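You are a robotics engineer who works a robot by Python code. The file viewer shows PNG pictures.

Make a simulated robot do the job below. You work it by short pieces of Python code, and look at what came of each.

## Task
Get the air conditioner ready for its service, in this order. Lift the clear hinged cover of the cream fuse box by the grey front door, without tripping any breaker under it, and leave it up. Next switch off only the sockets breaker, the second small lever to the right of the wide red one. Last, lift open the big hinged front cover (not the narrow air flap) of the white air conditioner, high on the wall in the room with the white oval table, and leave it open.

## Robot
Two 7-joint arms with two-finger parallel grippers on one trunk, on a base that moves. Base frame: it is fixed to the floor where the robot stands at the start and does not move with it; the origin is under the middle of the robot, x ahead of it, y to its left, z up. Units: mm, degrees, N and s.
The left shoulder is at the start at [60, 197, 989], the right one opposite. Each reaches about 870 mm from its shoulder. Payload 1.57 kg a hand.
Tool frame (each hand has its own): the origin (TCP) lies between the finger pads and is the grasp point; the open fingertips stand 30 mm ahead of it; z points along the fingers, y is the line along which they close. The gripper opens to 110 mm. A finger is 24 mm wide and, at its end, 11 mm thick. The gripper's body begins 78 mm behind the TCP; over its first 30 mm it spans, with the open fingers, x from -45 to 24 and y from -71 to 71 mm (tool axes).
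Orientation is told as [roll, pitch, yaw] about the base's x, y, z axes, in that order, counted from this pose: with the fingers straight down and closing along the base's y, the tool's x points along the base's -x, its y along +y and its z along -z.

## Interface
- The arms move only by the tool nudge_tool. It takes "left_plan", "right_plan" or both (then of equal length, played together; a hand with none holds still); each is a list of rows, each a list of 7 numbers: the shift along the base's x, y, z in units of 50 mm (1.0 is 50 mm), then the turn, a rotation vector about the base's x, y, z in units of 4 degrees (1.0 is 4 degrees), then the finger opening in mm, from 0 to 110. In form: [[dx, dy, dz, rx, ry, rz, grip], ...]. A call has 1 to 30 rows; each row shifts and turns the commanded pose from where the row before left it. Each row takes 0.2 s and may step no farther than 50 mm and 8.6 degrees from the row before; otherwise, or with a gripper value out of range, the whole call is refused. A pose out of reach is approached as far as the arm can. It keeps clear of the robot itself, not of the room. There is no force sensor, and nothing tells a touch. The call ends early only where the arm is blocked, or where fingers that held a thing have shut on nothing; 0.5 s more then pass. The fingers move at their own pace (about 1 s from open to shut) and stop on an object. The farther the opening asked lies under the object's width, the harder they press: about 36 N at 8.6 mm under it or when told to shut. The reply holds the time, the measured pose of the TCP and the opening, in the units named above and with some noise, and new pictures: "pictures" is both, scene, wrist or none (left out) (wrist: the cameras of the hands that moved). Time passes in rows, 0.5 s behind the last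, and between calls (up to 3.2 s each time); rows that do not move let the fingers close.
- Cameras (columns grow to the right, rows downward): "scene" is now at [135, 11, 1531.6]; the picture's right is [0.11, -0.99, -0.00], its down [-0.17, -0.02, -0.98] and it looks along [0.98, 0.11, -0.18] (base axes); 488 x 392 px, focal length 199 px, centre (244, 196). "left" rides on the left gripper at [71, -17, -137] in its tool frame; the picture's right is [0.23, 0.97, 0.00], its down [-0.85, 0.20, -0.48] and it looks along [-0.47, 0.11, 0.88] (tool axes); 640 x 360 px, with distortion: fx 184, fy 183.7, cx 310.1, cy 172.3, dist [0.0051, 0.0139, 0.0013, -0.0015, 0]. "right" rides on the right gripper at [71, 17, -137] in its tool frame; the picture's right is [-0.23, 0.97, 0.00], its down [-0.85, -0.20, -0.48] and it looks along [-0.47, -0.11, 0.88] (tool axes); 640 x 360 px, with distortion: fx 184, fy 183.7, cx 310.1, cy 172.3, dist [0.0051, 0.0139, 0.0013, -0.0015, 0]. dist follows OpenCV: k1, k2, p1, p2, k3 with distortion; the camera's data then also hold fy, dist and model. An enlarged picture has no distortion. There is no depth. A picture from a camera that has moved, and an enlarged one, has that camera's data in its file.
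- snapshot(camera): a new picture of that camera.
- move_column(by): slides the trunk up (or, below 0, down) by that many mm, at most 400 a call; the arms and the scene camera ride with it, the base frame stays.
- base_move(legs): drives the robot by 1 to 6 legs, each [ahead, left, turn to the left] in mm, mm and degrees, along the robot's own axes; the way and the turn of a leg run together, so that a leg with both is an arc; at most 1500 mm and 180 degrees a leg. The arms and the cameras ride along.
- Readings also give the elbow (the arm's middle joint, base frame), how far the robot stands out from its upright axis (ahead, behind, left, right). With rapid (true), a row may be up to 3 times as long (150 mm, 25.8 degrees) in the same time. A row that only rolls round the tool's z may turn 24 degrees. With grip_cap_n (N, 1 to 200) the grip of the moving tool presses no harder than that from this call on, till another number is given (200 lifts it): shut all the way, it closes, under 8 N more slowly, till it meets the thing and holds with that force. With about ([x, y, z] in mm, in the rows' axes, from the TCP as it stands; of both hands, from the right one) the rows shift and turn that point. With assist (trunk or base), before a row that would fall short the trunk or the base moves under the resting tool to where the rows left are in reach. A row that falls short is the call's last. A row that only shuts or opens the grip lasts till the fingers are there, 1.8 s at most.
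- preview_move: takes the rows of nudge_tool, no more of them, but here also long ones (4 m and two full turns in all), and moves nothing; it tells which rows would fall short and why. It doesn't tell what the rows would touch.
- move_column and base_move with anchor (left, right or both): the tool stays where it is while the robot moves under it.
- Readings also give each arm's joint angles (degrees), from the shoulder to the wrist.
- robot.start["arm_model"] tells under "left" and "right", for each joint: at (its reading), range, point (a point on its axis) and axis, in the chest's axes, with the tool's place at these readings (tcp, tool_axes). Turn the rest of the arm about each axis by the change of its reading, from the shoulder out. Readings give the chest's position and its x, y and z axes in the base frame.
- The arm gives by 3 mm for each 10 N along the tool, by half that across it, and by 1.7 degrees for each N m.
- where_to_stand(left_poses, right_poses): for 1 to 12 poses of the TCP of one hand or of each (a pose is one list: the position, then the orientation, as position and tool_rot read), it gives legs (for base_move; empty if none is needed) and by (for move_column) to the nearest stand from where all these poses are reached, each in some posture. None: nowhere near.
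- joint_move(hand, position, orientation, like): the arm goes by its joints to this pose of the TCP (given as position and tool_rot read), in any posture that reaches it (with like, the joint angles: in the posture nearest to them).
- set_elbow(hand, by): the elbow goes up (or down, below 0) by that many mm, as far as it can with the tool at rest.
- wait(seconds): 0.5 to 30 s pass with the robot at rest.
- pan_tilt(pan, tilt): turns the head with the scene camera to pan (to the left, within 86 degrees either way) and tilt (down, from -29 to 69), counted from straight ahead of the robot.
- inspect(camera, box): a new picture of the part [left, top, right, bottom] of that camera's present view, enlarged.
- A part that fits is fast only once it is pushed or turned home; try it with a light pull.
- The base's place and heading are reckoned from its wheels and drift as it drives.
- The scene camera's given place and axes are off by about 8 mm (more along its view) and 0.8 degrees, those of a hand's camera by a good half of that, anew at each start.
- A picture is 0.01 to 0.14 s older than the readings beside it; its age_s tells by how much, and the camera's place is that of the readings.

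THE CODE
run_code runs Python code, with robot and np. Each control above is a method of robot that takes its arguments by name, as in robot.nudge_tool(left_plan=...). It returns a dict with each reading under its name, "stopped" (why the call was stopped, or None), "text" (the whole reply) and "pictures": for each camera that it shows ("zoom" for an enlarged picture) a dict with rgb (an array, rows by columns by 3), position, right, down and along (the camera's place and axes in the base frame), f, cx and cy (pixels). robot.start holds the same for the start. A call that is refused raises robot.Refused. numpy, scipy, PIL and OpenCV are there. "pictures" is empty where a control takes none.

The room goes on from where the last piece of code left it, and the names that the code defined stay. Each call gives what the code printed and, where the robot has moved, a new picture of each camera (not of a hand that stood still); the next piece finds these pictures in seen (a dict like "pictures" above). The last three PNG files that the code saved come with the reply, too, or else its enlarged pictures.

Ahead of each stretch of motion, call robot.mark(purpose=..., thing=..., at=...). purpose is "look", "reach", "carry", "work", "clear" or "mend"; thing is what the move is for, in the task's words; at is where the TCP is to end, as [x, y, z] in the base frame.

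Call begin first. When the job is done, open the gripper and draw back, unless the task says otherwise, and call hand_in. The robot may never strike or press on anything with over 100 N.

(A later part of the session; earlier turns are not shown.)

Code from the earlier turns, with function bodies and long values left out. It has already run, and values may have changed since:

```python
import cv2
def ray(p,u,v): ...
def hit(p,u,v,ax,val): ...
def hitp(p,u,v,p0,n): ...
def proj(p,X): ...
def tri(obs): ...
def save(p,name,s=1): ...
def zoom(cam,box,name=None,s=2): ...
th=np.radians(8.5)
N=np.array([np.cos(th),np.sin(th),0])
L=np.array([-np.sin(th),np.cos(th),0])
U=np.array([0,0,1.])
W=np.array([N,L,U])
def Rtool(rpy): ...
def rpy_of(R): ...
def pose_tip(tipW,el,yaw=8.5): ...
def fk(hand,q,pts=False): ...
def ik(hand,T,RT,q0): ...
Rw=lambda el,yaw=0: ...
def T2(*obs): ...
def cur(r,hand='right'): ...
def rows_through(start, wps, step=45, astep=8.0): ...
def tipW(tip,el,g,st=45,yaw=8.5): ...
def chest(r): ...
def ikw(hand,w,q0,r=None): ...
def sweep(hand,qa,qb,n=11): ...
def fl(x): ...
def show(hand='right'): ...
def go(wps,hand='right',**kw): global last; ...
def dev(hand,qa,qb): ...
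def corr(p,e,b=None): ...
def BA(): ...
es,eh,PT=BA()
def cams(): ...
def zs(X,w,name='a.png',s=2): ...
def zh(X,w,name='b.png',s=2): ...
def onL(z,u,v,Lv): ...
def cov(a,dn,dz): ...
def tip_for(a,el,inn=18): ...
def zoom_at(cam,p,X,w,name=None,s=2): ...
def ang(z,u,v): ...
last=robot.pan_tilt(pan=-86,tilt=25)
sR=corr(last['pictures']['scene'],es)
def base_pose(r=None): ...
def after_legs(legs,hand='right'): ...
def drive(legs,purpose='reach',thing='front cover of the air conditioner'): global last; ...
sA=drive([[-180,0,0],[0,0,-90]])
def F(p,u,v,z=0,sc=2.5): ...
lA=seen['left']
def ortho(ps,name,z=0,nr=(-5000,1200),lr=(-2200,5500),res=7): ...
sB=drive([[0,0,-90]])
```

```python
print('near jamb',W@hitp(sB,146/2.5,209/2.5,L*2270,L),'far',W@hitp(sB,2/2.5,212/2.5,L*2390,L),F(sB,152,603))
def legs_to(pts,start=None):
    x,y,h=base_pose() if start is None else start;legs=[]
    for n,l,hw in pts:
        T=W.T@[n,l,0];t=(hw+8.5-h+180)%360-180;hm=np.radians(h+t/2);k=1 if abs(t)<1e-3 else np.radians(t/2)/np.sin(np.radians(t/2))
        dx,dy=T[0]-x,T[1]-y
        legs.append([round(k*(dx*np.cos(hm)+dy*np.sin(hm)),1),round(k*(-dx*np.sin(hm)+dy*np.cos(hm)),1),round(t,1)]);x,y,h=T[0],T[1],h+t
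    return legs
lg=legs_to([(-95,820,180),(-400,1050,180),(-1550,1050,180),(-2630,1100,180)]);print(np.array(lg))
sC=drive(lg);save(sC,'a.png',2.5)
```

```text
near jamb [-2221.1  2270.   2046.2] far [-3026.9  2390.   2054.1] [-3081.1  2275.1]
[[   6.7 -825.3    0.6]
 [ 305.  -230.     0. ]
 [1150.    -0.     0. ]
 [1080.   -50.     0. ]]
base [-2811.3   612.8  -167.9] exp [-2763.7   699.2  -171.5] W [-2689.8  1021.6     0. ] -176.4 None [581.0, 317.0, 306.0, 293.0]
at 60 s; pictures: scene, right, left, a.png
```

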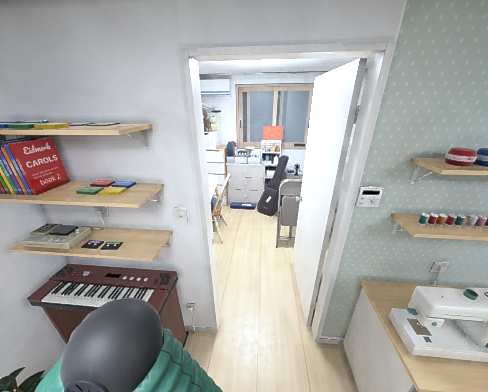

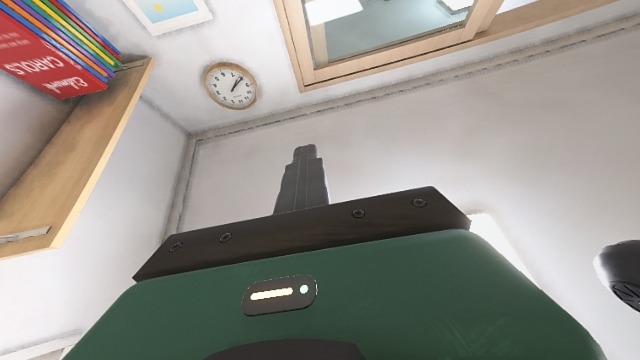

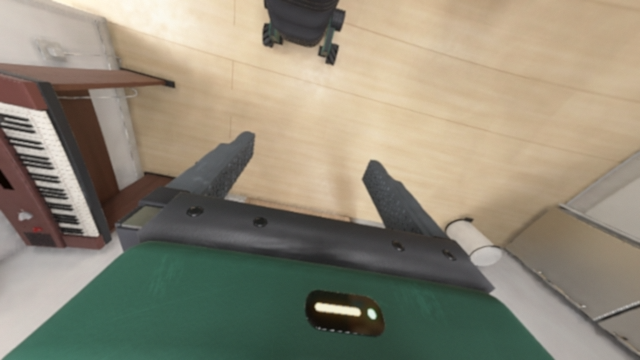

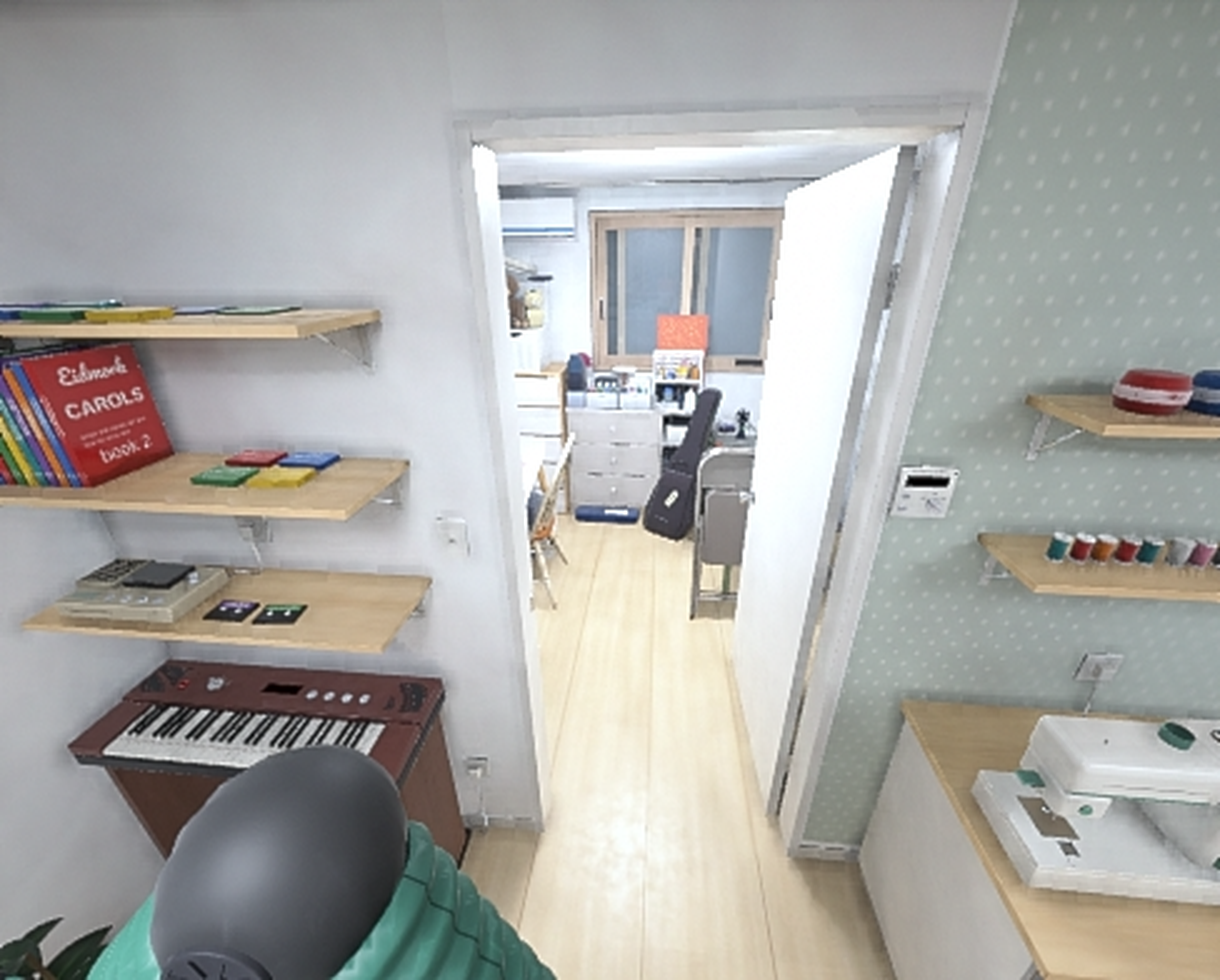

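```python
for n,a in dict(jl=(543,831),jl2=(552,795),jr=(787,855),jr2=(779,815),leaf0=(767,815),leaf1=(733,664),chair=(556,608),chair2=(568,564),fold=(692,619),guitar=(645,532),guitar2=(680,541),bag=(577,522),bag2=(637,524),chest=(570,515),wl=(470,826),wr=(858,862)).items(): print(n,F(sC,*a))
for uv in [(473,143),(962,126)]: print(W@hitp(sC,uv[0]/2.5,uv[1]/2.5,L*2260,L))
ortho([sC],'a.png',nr=(-4800,-1200),lr=(500,6500),res=5)
zC=corr(zoom('scene',[180,60,330,260],'b.png',2.5),es)
zC2=corr(zoom('scene',[190,65,270,150],'c.png',2),es)
```

```text
jl [-3160.5  2168.6]
jl2 [-3162.6  2301.2]
jr [-2312.5  2217.5]
jr2 [-2319.3  2352.6]
leaf0 [-2362.7  2346.1]
leaf1 [-2435.6  3090.4]
chair [-3428.1  3390.4]
chair2 [-3464.3  3850.4]
fold [-2641.4  3407. ]
guitar [-2993.6  4349.1]
guitar2 [-2732.2  4255.5]
bag [-3528.9  4429.2]
bag2 [-3065.5  4462.7]
chest [-3608.8  4534.4]
wl [-3426.3  2145.9]
wr [-2079.4  2230.8]
[-3192.1  2260.   2064.8]
[-2297.9  2260.   2058.9]
at 60 s; pictures: a.png, b.png, c.png
```

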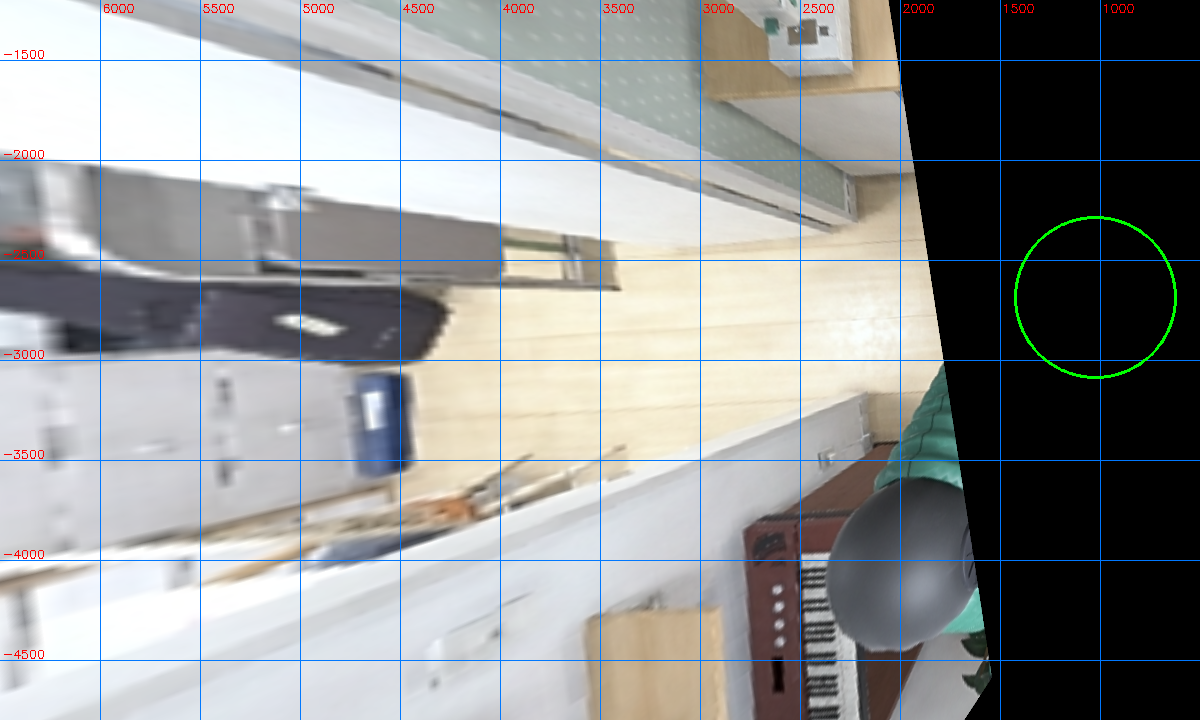

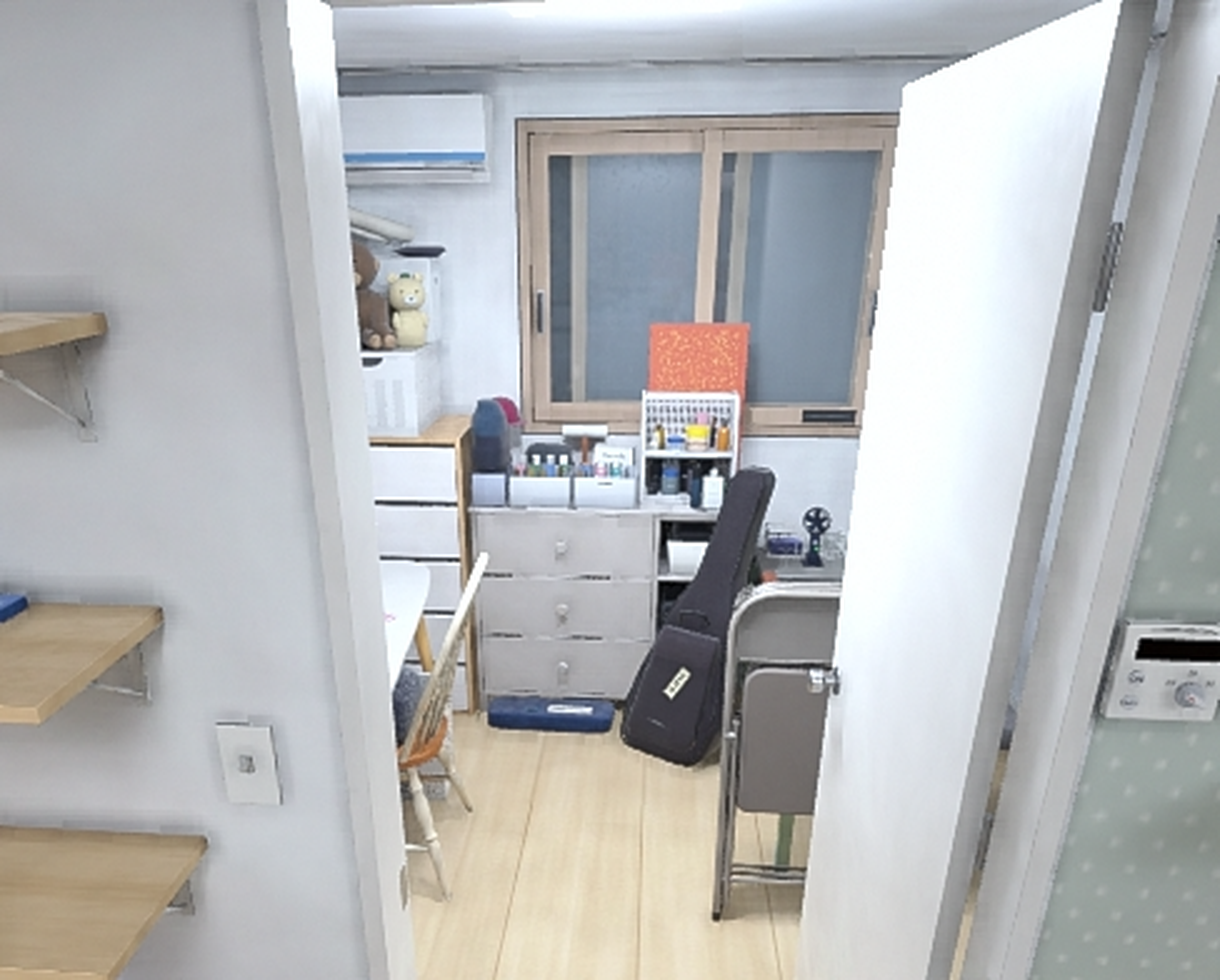

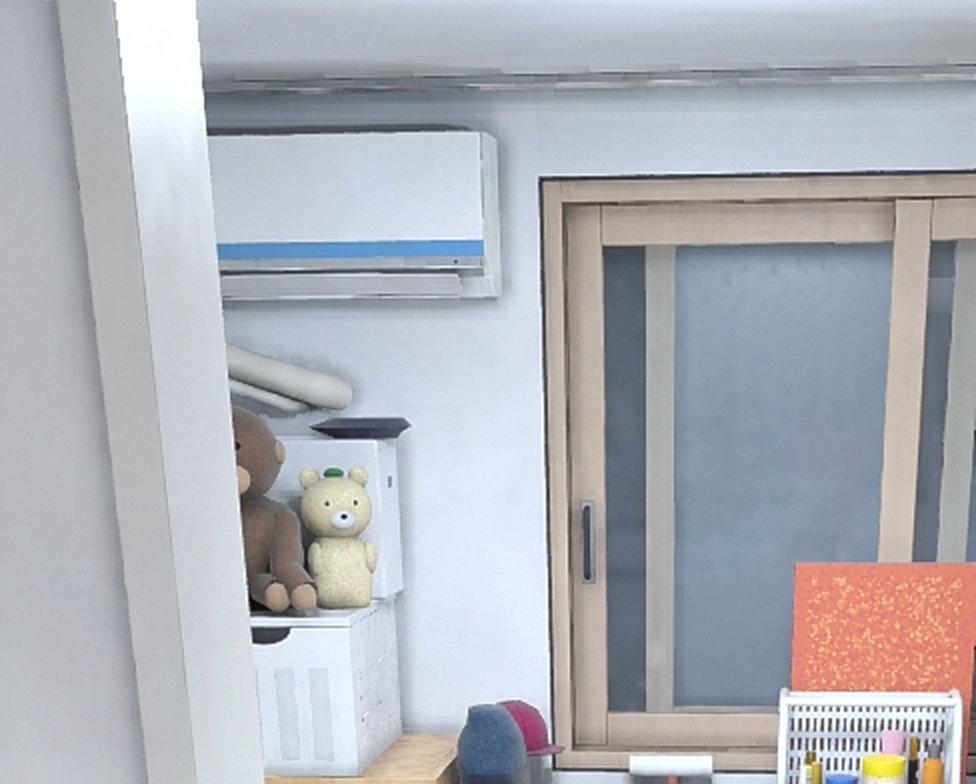

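```python
def setframe(deg):
    global th,N,L,W,TH
    TH=deg;th=np.radians(deg);N=np.array([np.cos(th),np.sin(th),0]);L=np.array([-np.sin(th),np.cos(th),0]);W=np.array([N,L,U])
setframe(11.9)
def legs_to(pts,start=None):
    x,y,h=base_pose() if start is None else start;legs=[]
    for n,l,hw in pts:
        T=W.T@[n,l,0];t=(hw+TH-h+180)%360-180;hm=np.radians(h+t/2);k=1 if abs(t)<1e-3 else np.radians(t/2)/np.sin(np.radians(t/2))
        dx,dy=T[0]-x,T[1]-y
        legs.append([round(k*(dx*np.cos(hm)+dy*np.sin(hm)),1),round(k*(-dx*np.sin(hm)+dy*np.cos(hm)),1),round(t,1)]);x,y,h=T[0],T[1],h+t
    return legs
def drive(legs,purpose='reach',thing='front cover of the air conditioner'):
    global last
    at,exp=after_legs(legs);robot.mark(purpose=purpose,thing=thing,at=at)
    last=robot.base_move(legs=[fl(l) for l in legs]);b=base_pose()
    print('base',b,'exp',exp,'W',W@[b[0],b[1],0],b[2]-TH,last['stopped'],last['stands out'])
    for l in last['text'].split('\n'):
        if 'bump' in l or 'block' in l: print(l)
    return corr(last['pictures']['scene'],es)
M={n:F(sC,*a) for n,a in dict(jl=(543,831),jl2=(552,795),jr=(787,855),leaf0=(767,815),leaf1=(733,664),chair=(556,608),chair2=(568,564),fold=(692,619),guitar=(645,532),guitar2=(680,541),bag=(577,522),bag2=(637,524),chest=(570,515)).items()}
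print(M);b=base_pose();print(W@[b[0],b[1],0])
nc=(M['jl'][0]+M['leaf0'][0])/2
robot.mark(purpose='reach',thing='front cover of the air conditioner',at=fl(cur(last)[0]-[0,0,100]))
last=robot.move_column(by=-100)
lg=legs_to([(nc,M['jl'][1]-900,90)]);print(lg)
drive(lg)
last=robot.pan_tilt(pan=0,tilt=30);sD=corr(last['pictures']['scene'],es);save(sD,'a.png',2.5)
```

```text
{'jl': array([-3026.4,  2352.2]), 'jl2': array([-3020.6,  2484.7]), 'jr': array([-2176.9,  2350.7]), 'leaf0': array([-2219.4,  2482. ]), 'leaf1': array([-2248. ,  3229.4]), 'chair': array([-3221. ,  3587.8]), 'chair2': array([-3229.9,  4049.1]), 'fold': array([-2434.7,  3557.7]), 'guitar': array([-2730.4,  4519. ]), 'guitar2': array([-2475.1,  4410.1]), 'bag': array([-3260. ,  4630.6]), 'bag2': array([-2795.4,  4636.7]), 'chest': array([-3333.6,  4740.5])}
[-2624.5  1179.3     0. ]
[[np.float64(213.1), np.float64(-215.9), np.float64(-90.2)]]
base [-2870.4   883.3   101.8] exp [-2866.    880.2  -258.1] W [-2626.6  1456.2     0. ] 89.89999999999999 None [583.0, 301.0, 296.0, 281.0]
at 69 s; pictures: scene, right, left, a.png
```

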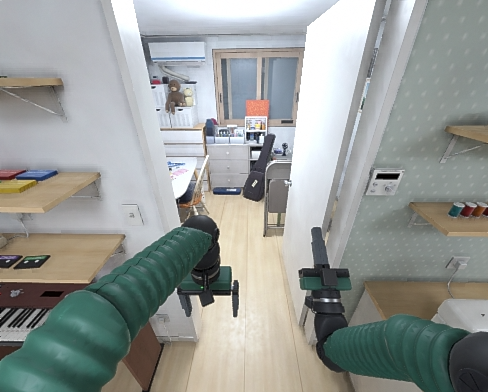

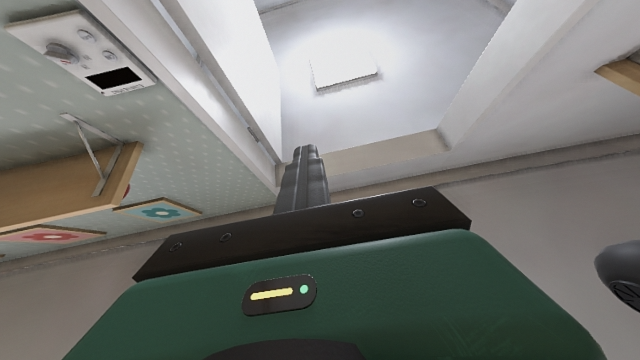

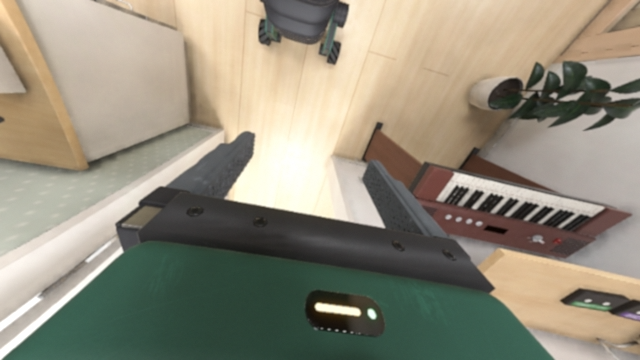

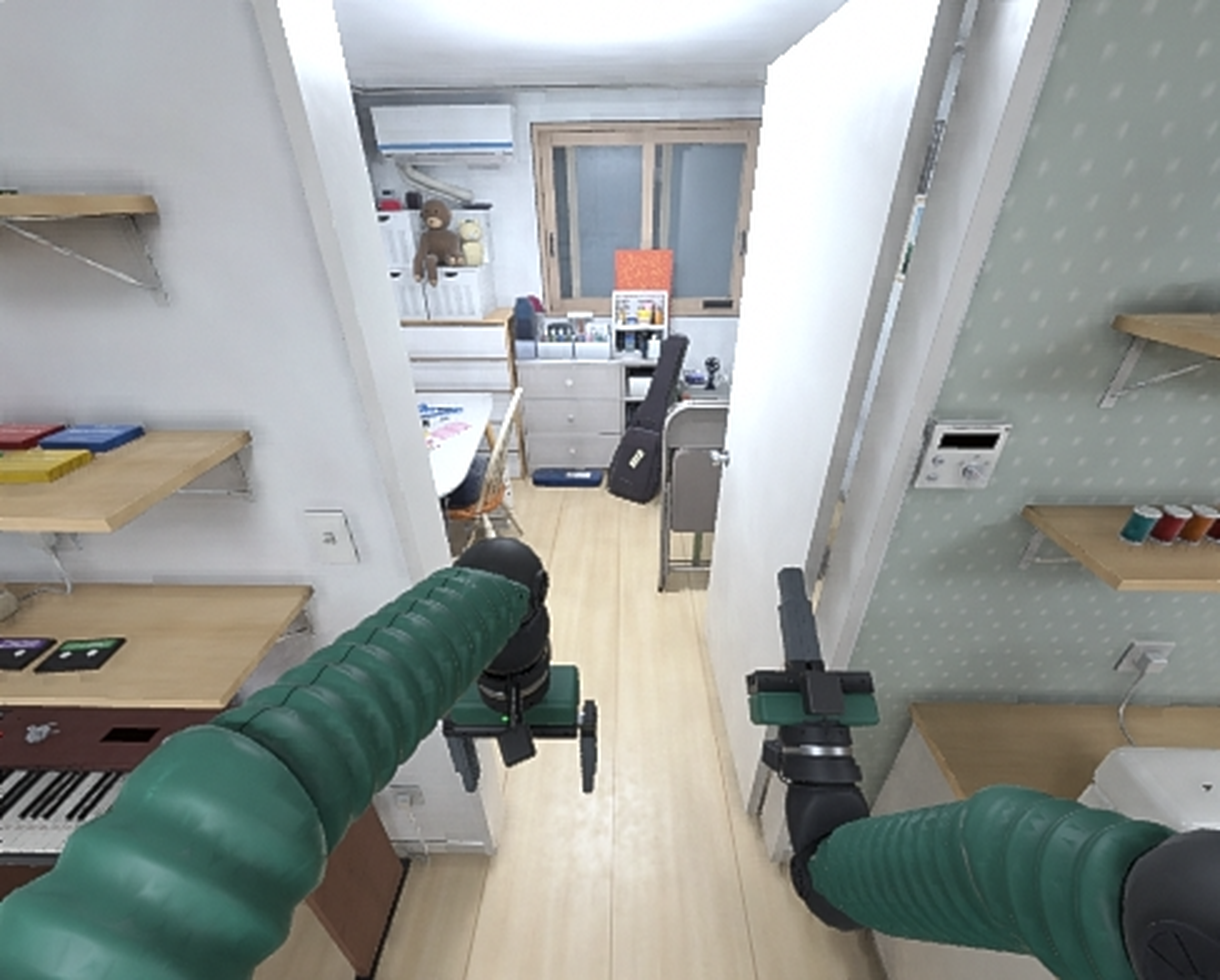

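```python
M2={n:F(sD,*a) for n,a in dict(jl=(495,855),jl2=(505,805),jr=(778,862),leaf0=(750,815),leaf1=(707,640),chair2=(523,536),fold=(660,591),guitar=(609,494),guitar2=(645,503),bag=(533,485),bag2=(601,487),chest=(528,478),line0=(610,975),line1=(618,540)).items()}
print(M2)
zD=corr(zoom('scene',[150,90,310,250],'b.png',2.5),es)
zD2=corr(zoom('scene',[135,25,225,115],'c.png',2),es)
```

```text
{'jl': array([-3015.4,  2353.8]), 'jl2': array([-3013.6,  2501.2]), 'jr': array([-2146.8,  2344.5]), 'leaf0': array([-2201.4,  2478. ]), 'leaf1': array([-2227.2,  3229.7]), 'chair2': array([-3211.2,  4047.1]), 'fold': array([-2418.9,  3560.2]), 'guitar': array([-2699.4,  4543.8]), 'guitar2': array([-2457. ,  4425.6]), 'bag': array([-3243.8,  4670.6]), 'bag2': array([-2757.6,  4640.8]), 'chest': array([-3296. ,  4774.2]), 'line0': array([-2655.1,  2082.3]), 'line1': array([-2636.7,  4006.8])}
at 69 s; pictures: b.png, c.png
```

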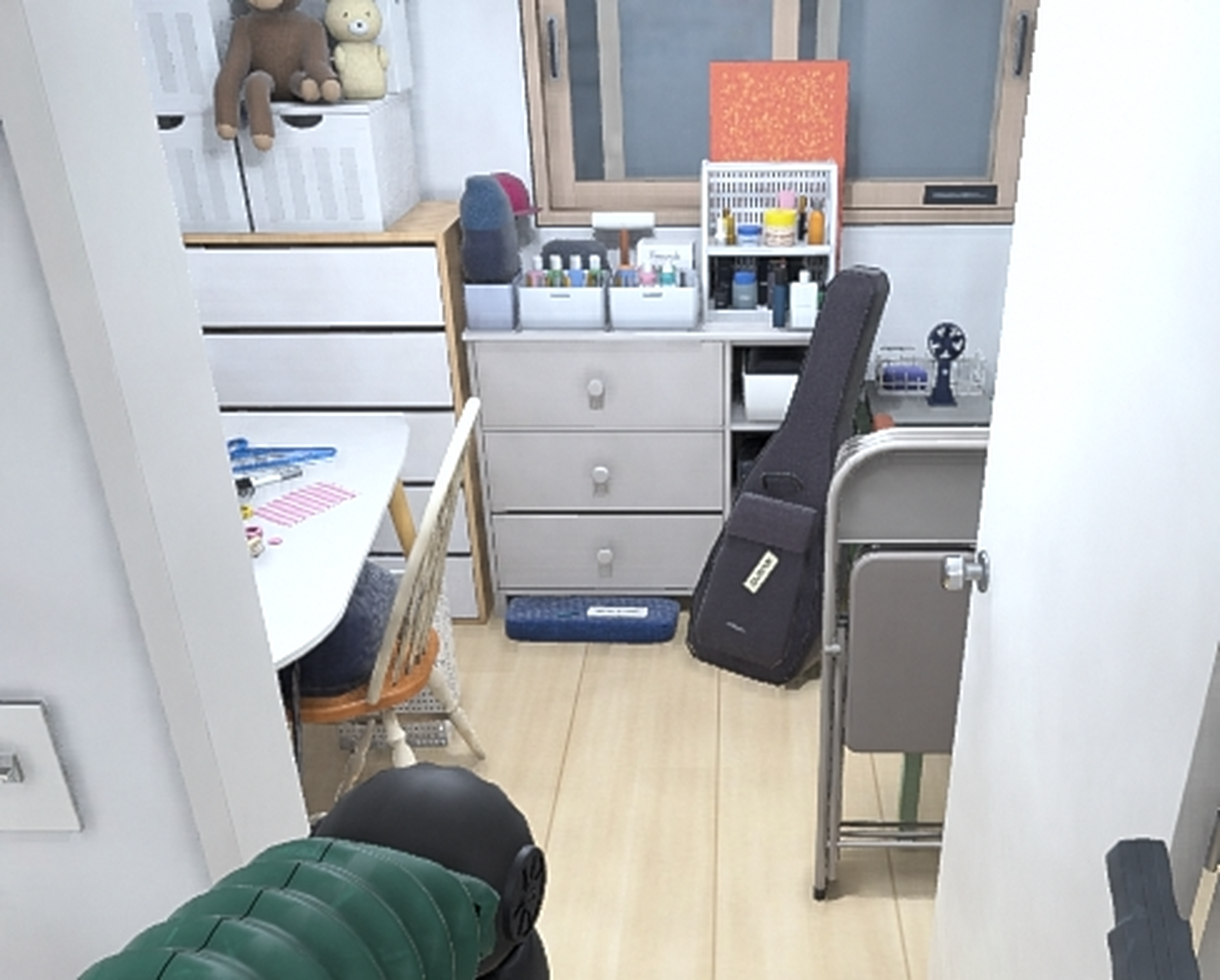

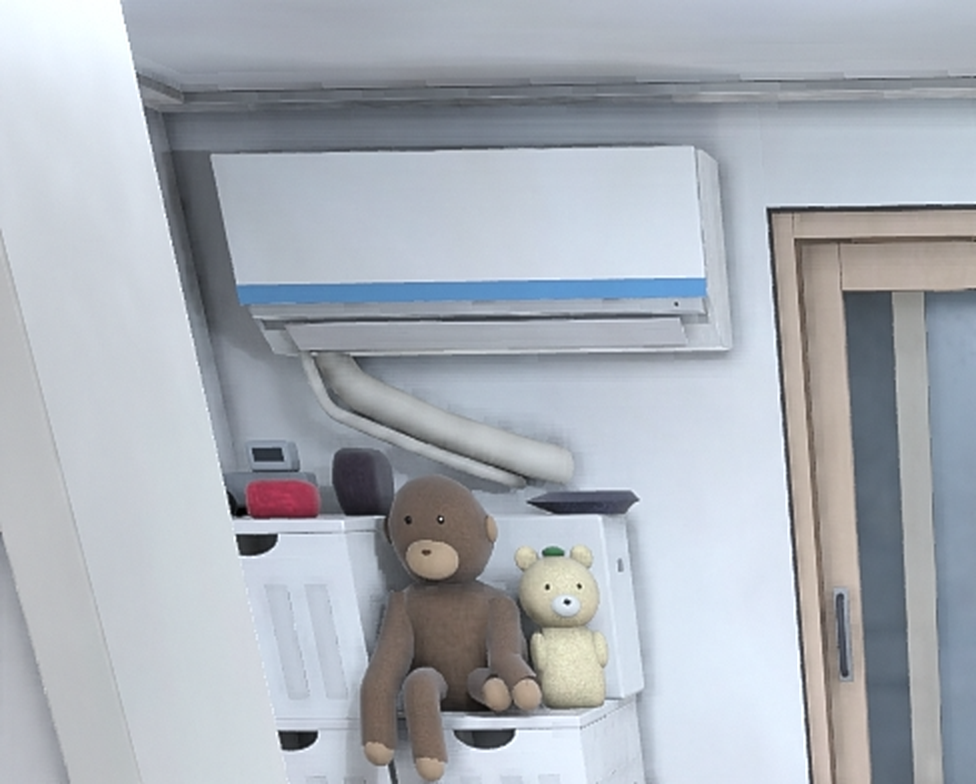

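```python
lg=legs_to([(-2615,2860,89.7)]);print(lg)
sE=drive(lg);save(sE,'a.png',2.5)
lE=robot.snapshot(camera='left')['pictures']['left'];save(lE,'b.png',2)
```

```text
[[np.float64(1403.8), np.float64(-6.7), np.float64(-0.2)]]
base [-3174.9  2269.5   104.7] exp [-3148.5  2259.3   101.6] W [-2638.7  2875.4     0. ] 92.8 None [584.0, 320.0, 298.0, 281.0]
at 75 s; pictures: scene, right, left, a.png, b.png
```

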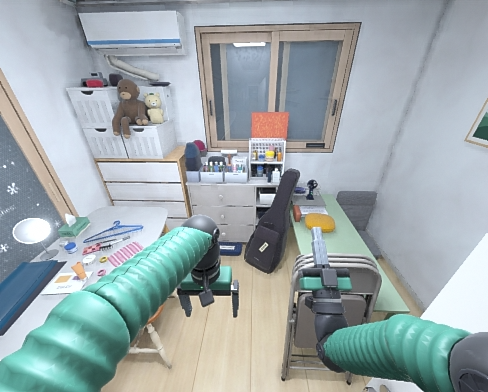

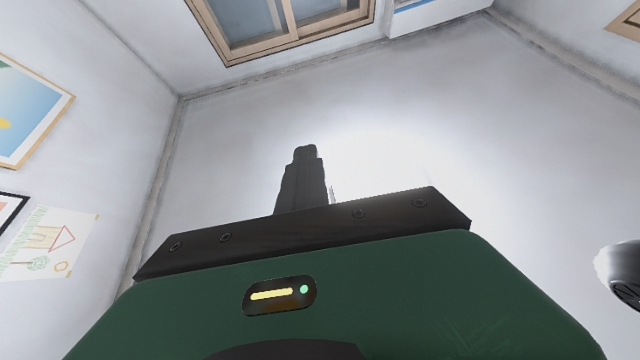

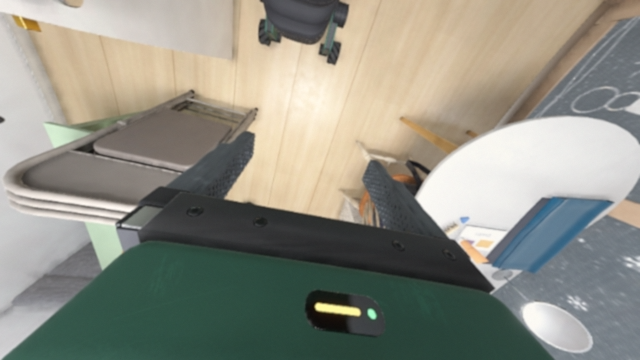

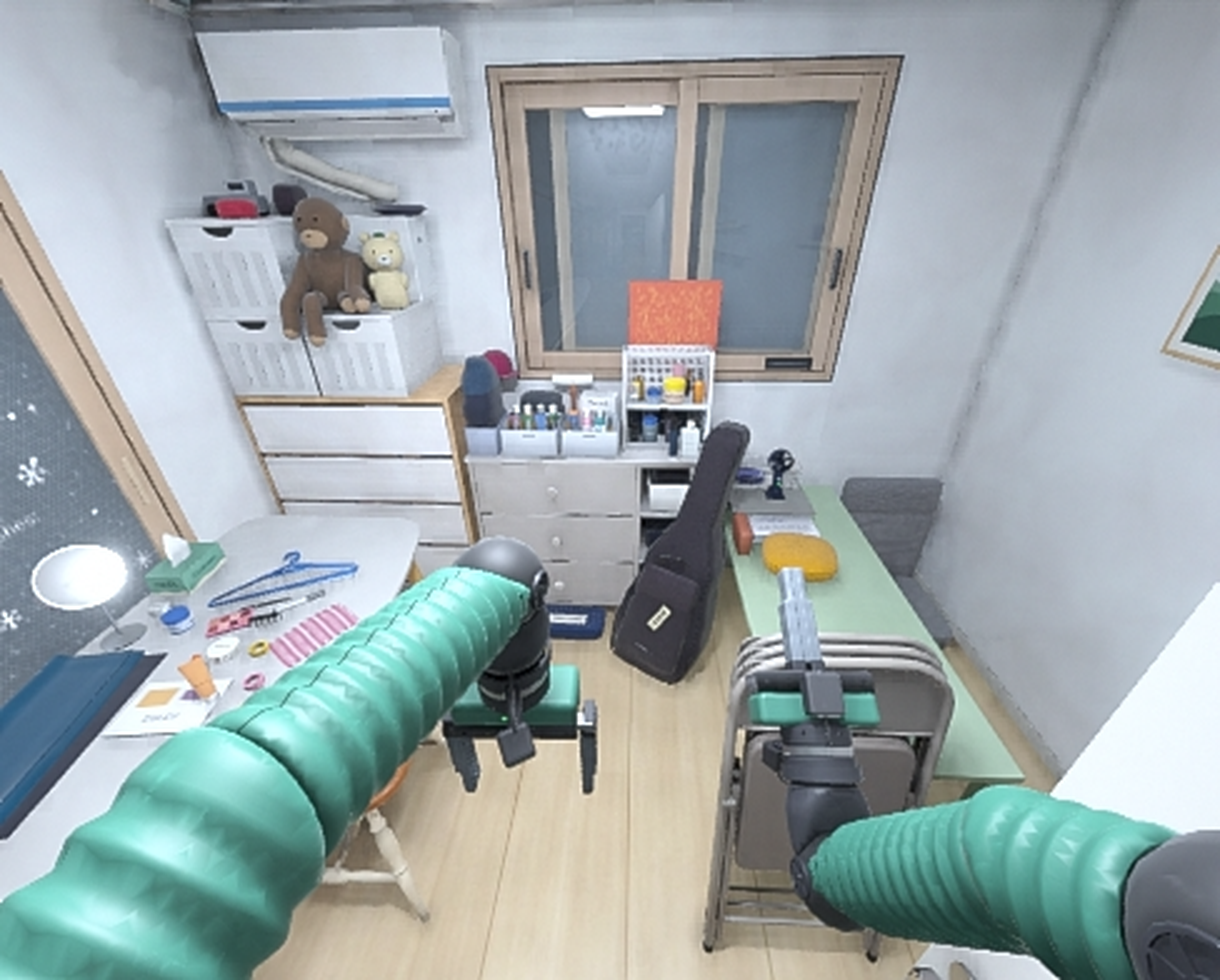

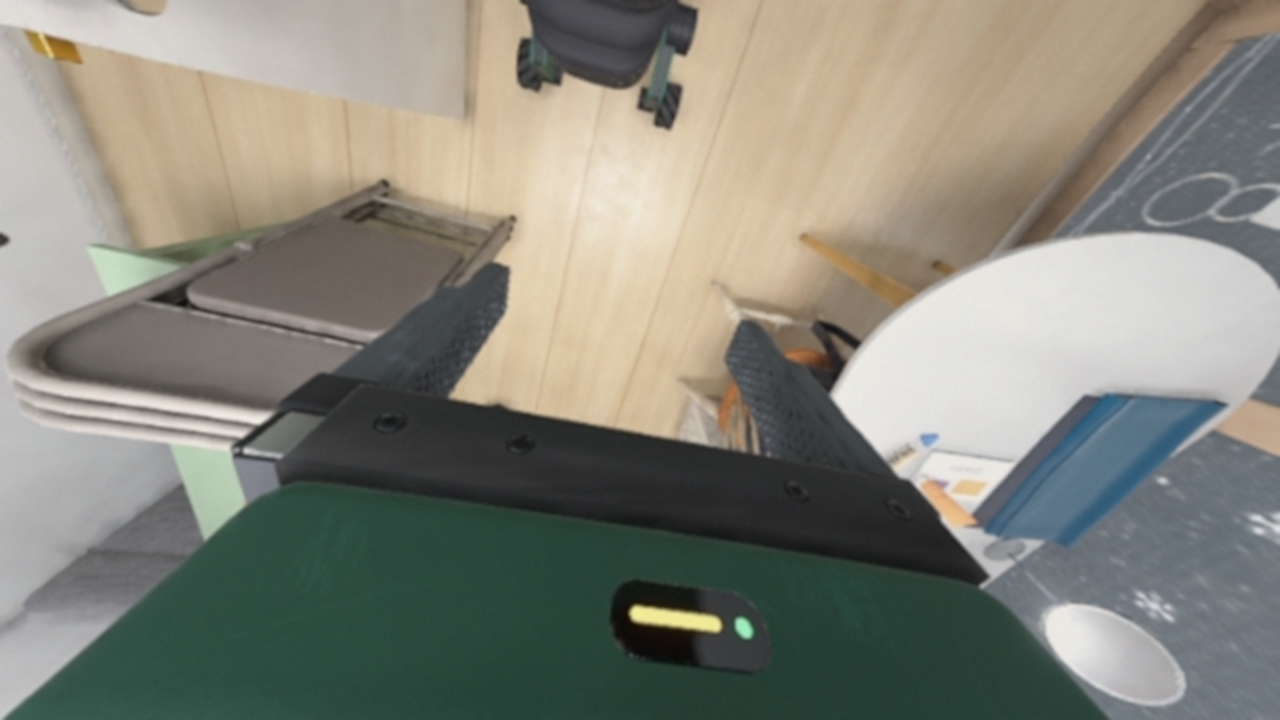

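```python
M3={n:F(sE,*a) for n,a in dict(chair=(427,921),fold=(706,952),guitar=(611,650),guitar2=(672,684),bag2=(602,639),line0=(633,975),line1=(630,680),la0=(485,975),la1=(516,790),dr=(620,606)).items()}
print(M3)
for n,a in dict(chair=(714,283),chair2=(681,378),fold=(514,217),leaf=(467,119),wl=(680,100,60),wr=(518,65,60),wlf=(665,127,60),bump=(697,15,200)).items(): print(n,F(lE,*a,sc=2) if len(a)==3 else F(lE,*a,0,2))
zE=corr(zoom('scene',[70,0,200,104],'a.png',2.5),es)
zE2=corr(zoom('scene',[140,0,200,60],'b.png',2),es)
for n,o in dict(br=[(zD2,707/2,296/2),(sE,450/2.5,108/2.5)],tr=[(zD2,694/2,146/2),(sE,440/2.5,27/2.5)],bl=[(zD2,240/2,304/2),(sE,221/2.5,112/2.5)],tl=[(zD2,211/2,154/2),(sE,196/2.5,33/2.5)],chest=[(zD,443/2.5,236/2.5),(sE,447/2.5,400/2.5)]).items():
    X,e=tri(o);print(n,W@X,e)
hE=corr(robot.snapshot(camera='right')['pictures']['right'],eh)
zE3=corr(zoom('right',[370,0,510,80],'c.png',2),eh)
```

```text
{'chair': array([-3223.8,  3579.1]), 'fold': array([-2448.1,  3561.7]), 'guitar': array([-2770.2,  4581.2]), 'guitar2': array([-2504.4,  4415. ]), 'bag2': array([-2815.8,  4643.4]), 'line0': array([-2642.5,  3503.3]), 'line1': array([-2679.9,  4424.8]), 'la0': array([-3028.6,  3478.6]), 'la1': array([-3056. ,  3949.4]), 'dr': array([-2743.7,  4863. ])}
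chair [-3230.5  3591.2]
chair2 [-3262.7  4045.6]
fold [-2442.3  3560.6]
leaf [-2257.   3303.5]
wl [-2885.9  3073.1]
wr [-2408.2  3125.6]
wlf [-2865.6  3151. ]
bump [-2850.4  2919.3]
br [-3160.9  4582.8  1967.1] [14.2, 14.2]
tr [-3182.1  4674.2  2146.9] [19.5, 19.5]
bl [-3890.2  4733.4  1983.6] [6.7, 6.7]
tl [-3895.2  4745.6  2162. ] [10.7, 10.7]
chest [-3284.6  4539.8  1169.4] [18.9, 18.9]
at 75 s; pictures: a.png, b.png, c.png
```

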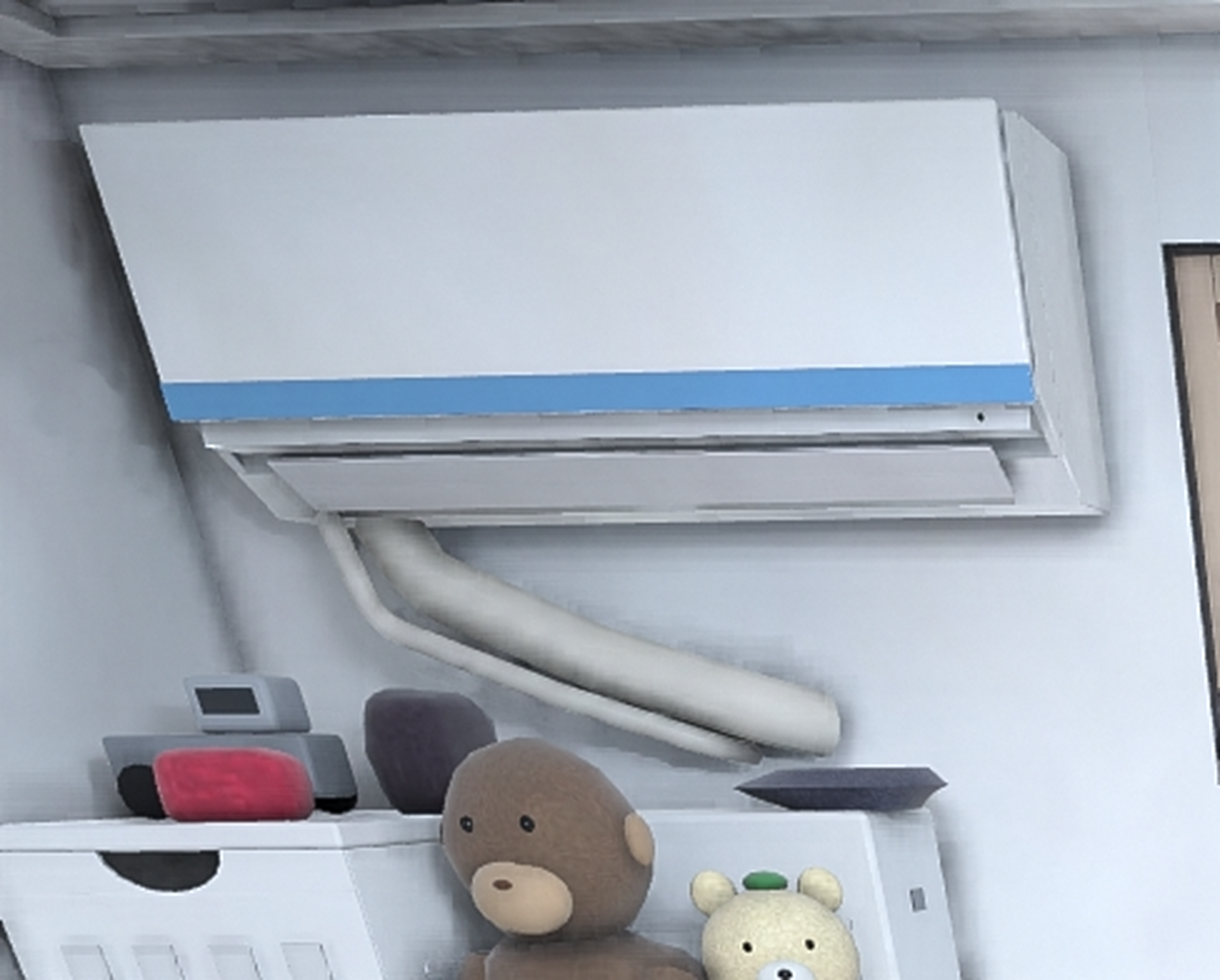

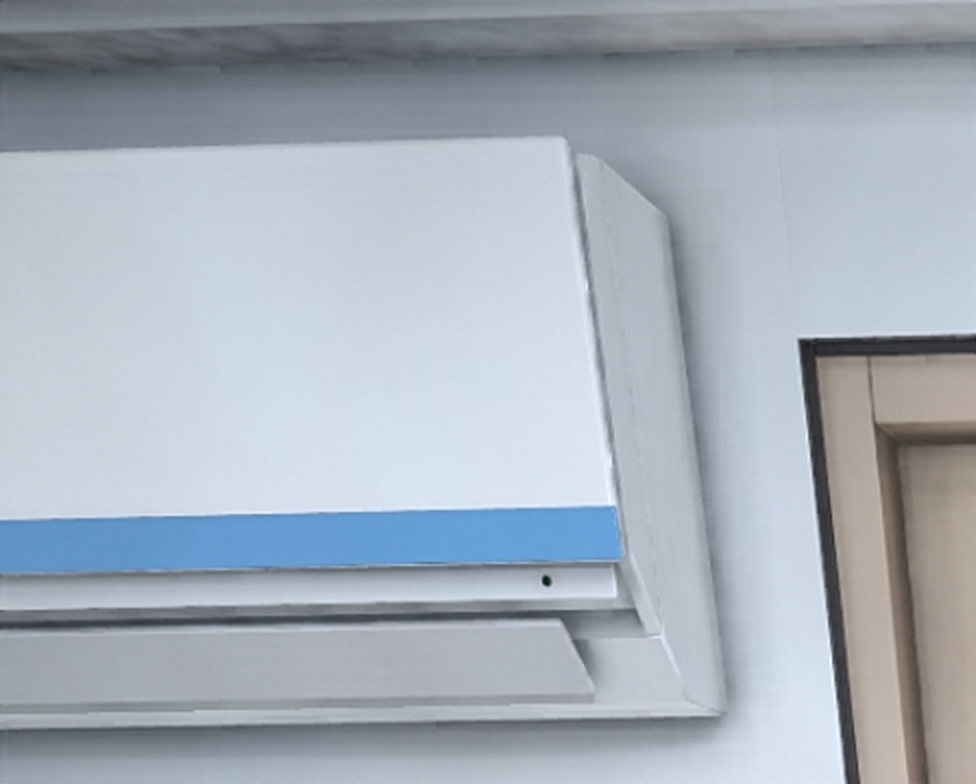

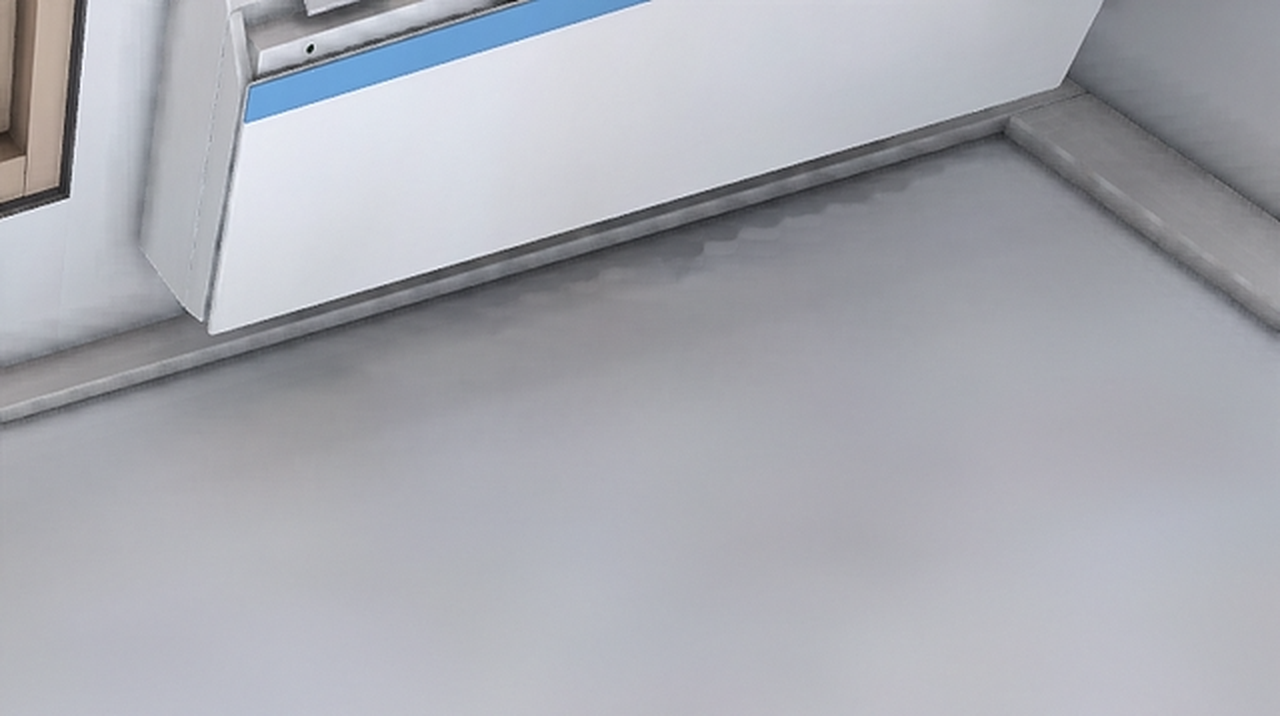

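```python
o1,d1=ray(zE,81/2.5,126/2.5);o2,d2=ray(zE,994/2.5,98/2.5);dd=d2/d2[2]-d1/d1[2];print('AC edge dir',np.degrees(np.arctan2(dd[1],dd[0])))
setframe(14.6)
b=base_pose();print('robot',W@[b[0],b[1],0],b[2]-TH)
for n,o in dict(br=[(zE2,622,559),(zE3,247,86)],tr=[(zE2,564,136),(zE3,210,334)],led=[(zE2,547,581),(zE3,310,48)],tl=[(zE,81*.8,126*.8),(zE3,1058,86)],backtop=[(zE2,667,213),(zE3,140,243)],win=[(zE2,799,339),(zE3,69,199)]).items(): print(n,*T2(*o))
M3={n:F(sE,*a) for n,a in dict(chair=(427,921),fold=(706,952),guitar=(611,650),guitar2=(672,684),bag2=(602,639),dr=(620,606),tabfar=(418,524,720),tabr=(405,580,720),tabfar2=(290,515,720),green=(731,545,700),foldtop=(738,650,850)).items()}
print(M3)
for n,a in dict(chair=(714,283),chair2=(681,378),basket=(679,435),fold=(514,217),leaf=(467,119),tleg=(803,237),wl=(680,100,60),wr=(518,65,60),wlf=(665,127,60),wrf=(533,91,60)).items(): print(n,F(lE,*a,sc=2) if len(a)==3 else F(lE,*a,0,2))
setframe(11.4)
for n,(u,v) in dict(chair2=(482,757),bagl=(508,640),bagr=(677,641),guitar=(688,652),chest=(487,622),basket=(447,746),fold=(820,898)).items(): print('D',n,F(zD,u,v))
for Lv in (3700,3850,4000): print('chair top',W@hitp(zD,480/2.5,400/2.5,L*Lv,L))
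print('basket edge',W@hitp(zD,462/2.5,700/2.5,U*0,U),W@hitp(zD,450/2.5,600/2.5,L*4400,L))
setframe(14.6)
```

```text
AC edge dir 12.583398153184215
robot [-2500.3  2996.5     0. ] 90.10000000000001
br [-3062.2  5175.3  2016.8] [5.9, 5.9]
tr [-3063.3  5175.6  2215.5] [4.7, 4.7]
led [-3115.8  5185.8  2007.3] [4.8, 4.8]
tl [-3841.   5197.9  2215.1] [6.6, 6.6]
backtop [-3060.   5382.9  2224. ] [4.1, 4.1]
win [-2977.   5365.9  2156.4] [5.4, 5.4]
{'chair': array([-3051.6,  3727. ]), 'fold': array([-2277.6,  3673.1]), 'guitar': array([-2551.3,  4706.6]), 'guitar2': array([-2293.7,  4528.1]), 'bag2': array([-2593.9,  4770.9]), 'dr': array([-2511.5,  4986.9]), 'tabfar': array([-3256.5,  4649. ]), 'tabr': array([-3186.6,  4336.7]), 'tabfar2': array([-3770.2,  4707.6]), 'green': array([-2122.5,  4553.5]), 'foldtop': array([-2237.9,  3948.8])}
chair [-3057.8  3739.4]
chair2 [-3068.5  4194.8]
basket [-3161.8  4517.2]
fold [-2271.9  3671.7]
leaf [-2098.9  3406.2]
tleg [-3315.6  3496.4]
wl [-2737.9  3205.7]
wr [-2258.3  3235.5]
wlf [-2714.   3282.5]
wrf [-2307.   3286.5]
D chair2 [-3251.6  4039.9]
D bagl [-3279.   4624.6]
D bagr [-2788.7  4621.8]
D guitar [-2755.1  4559.2]
D chest [-3358.7  4731.9]
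D basket [-3348.4  4086.8]
D fold [-2446.5  3535. ]
chair top [-3093.2  3700.   1031.2]
chair top [-3124.9  3850.    980.6]
chair top [-3156.6  4000.    930. ]
basket edge [-3351.4  4301.5     0. ] [-3375.2  4400.    249.8]
at 75 s; pictures: none, as the robot has not moved
```

```python
lg=legs_to([(-2650,3260,90),(-2650,3900,90)]);print(np.array(lg))
sF=drive(lg);save(sF,'a.png',2.5)
lF=robot.snapshot(camera='left')['pictures']['left'];save(lF,'b.png',2)
```

```text
[[263.6 149.5  -0.1]
 [640.    0.    0. ]]
base [-3554.6  3113.1   106.5] exp [-3547.5  3106.1   104.6] W [-2655.1  3908.6     0. ] 91.9 None [583.0, 324.0, 306.0, 298.0]
at 81 s; pictures: scene, right, left, a.png, b.png
```

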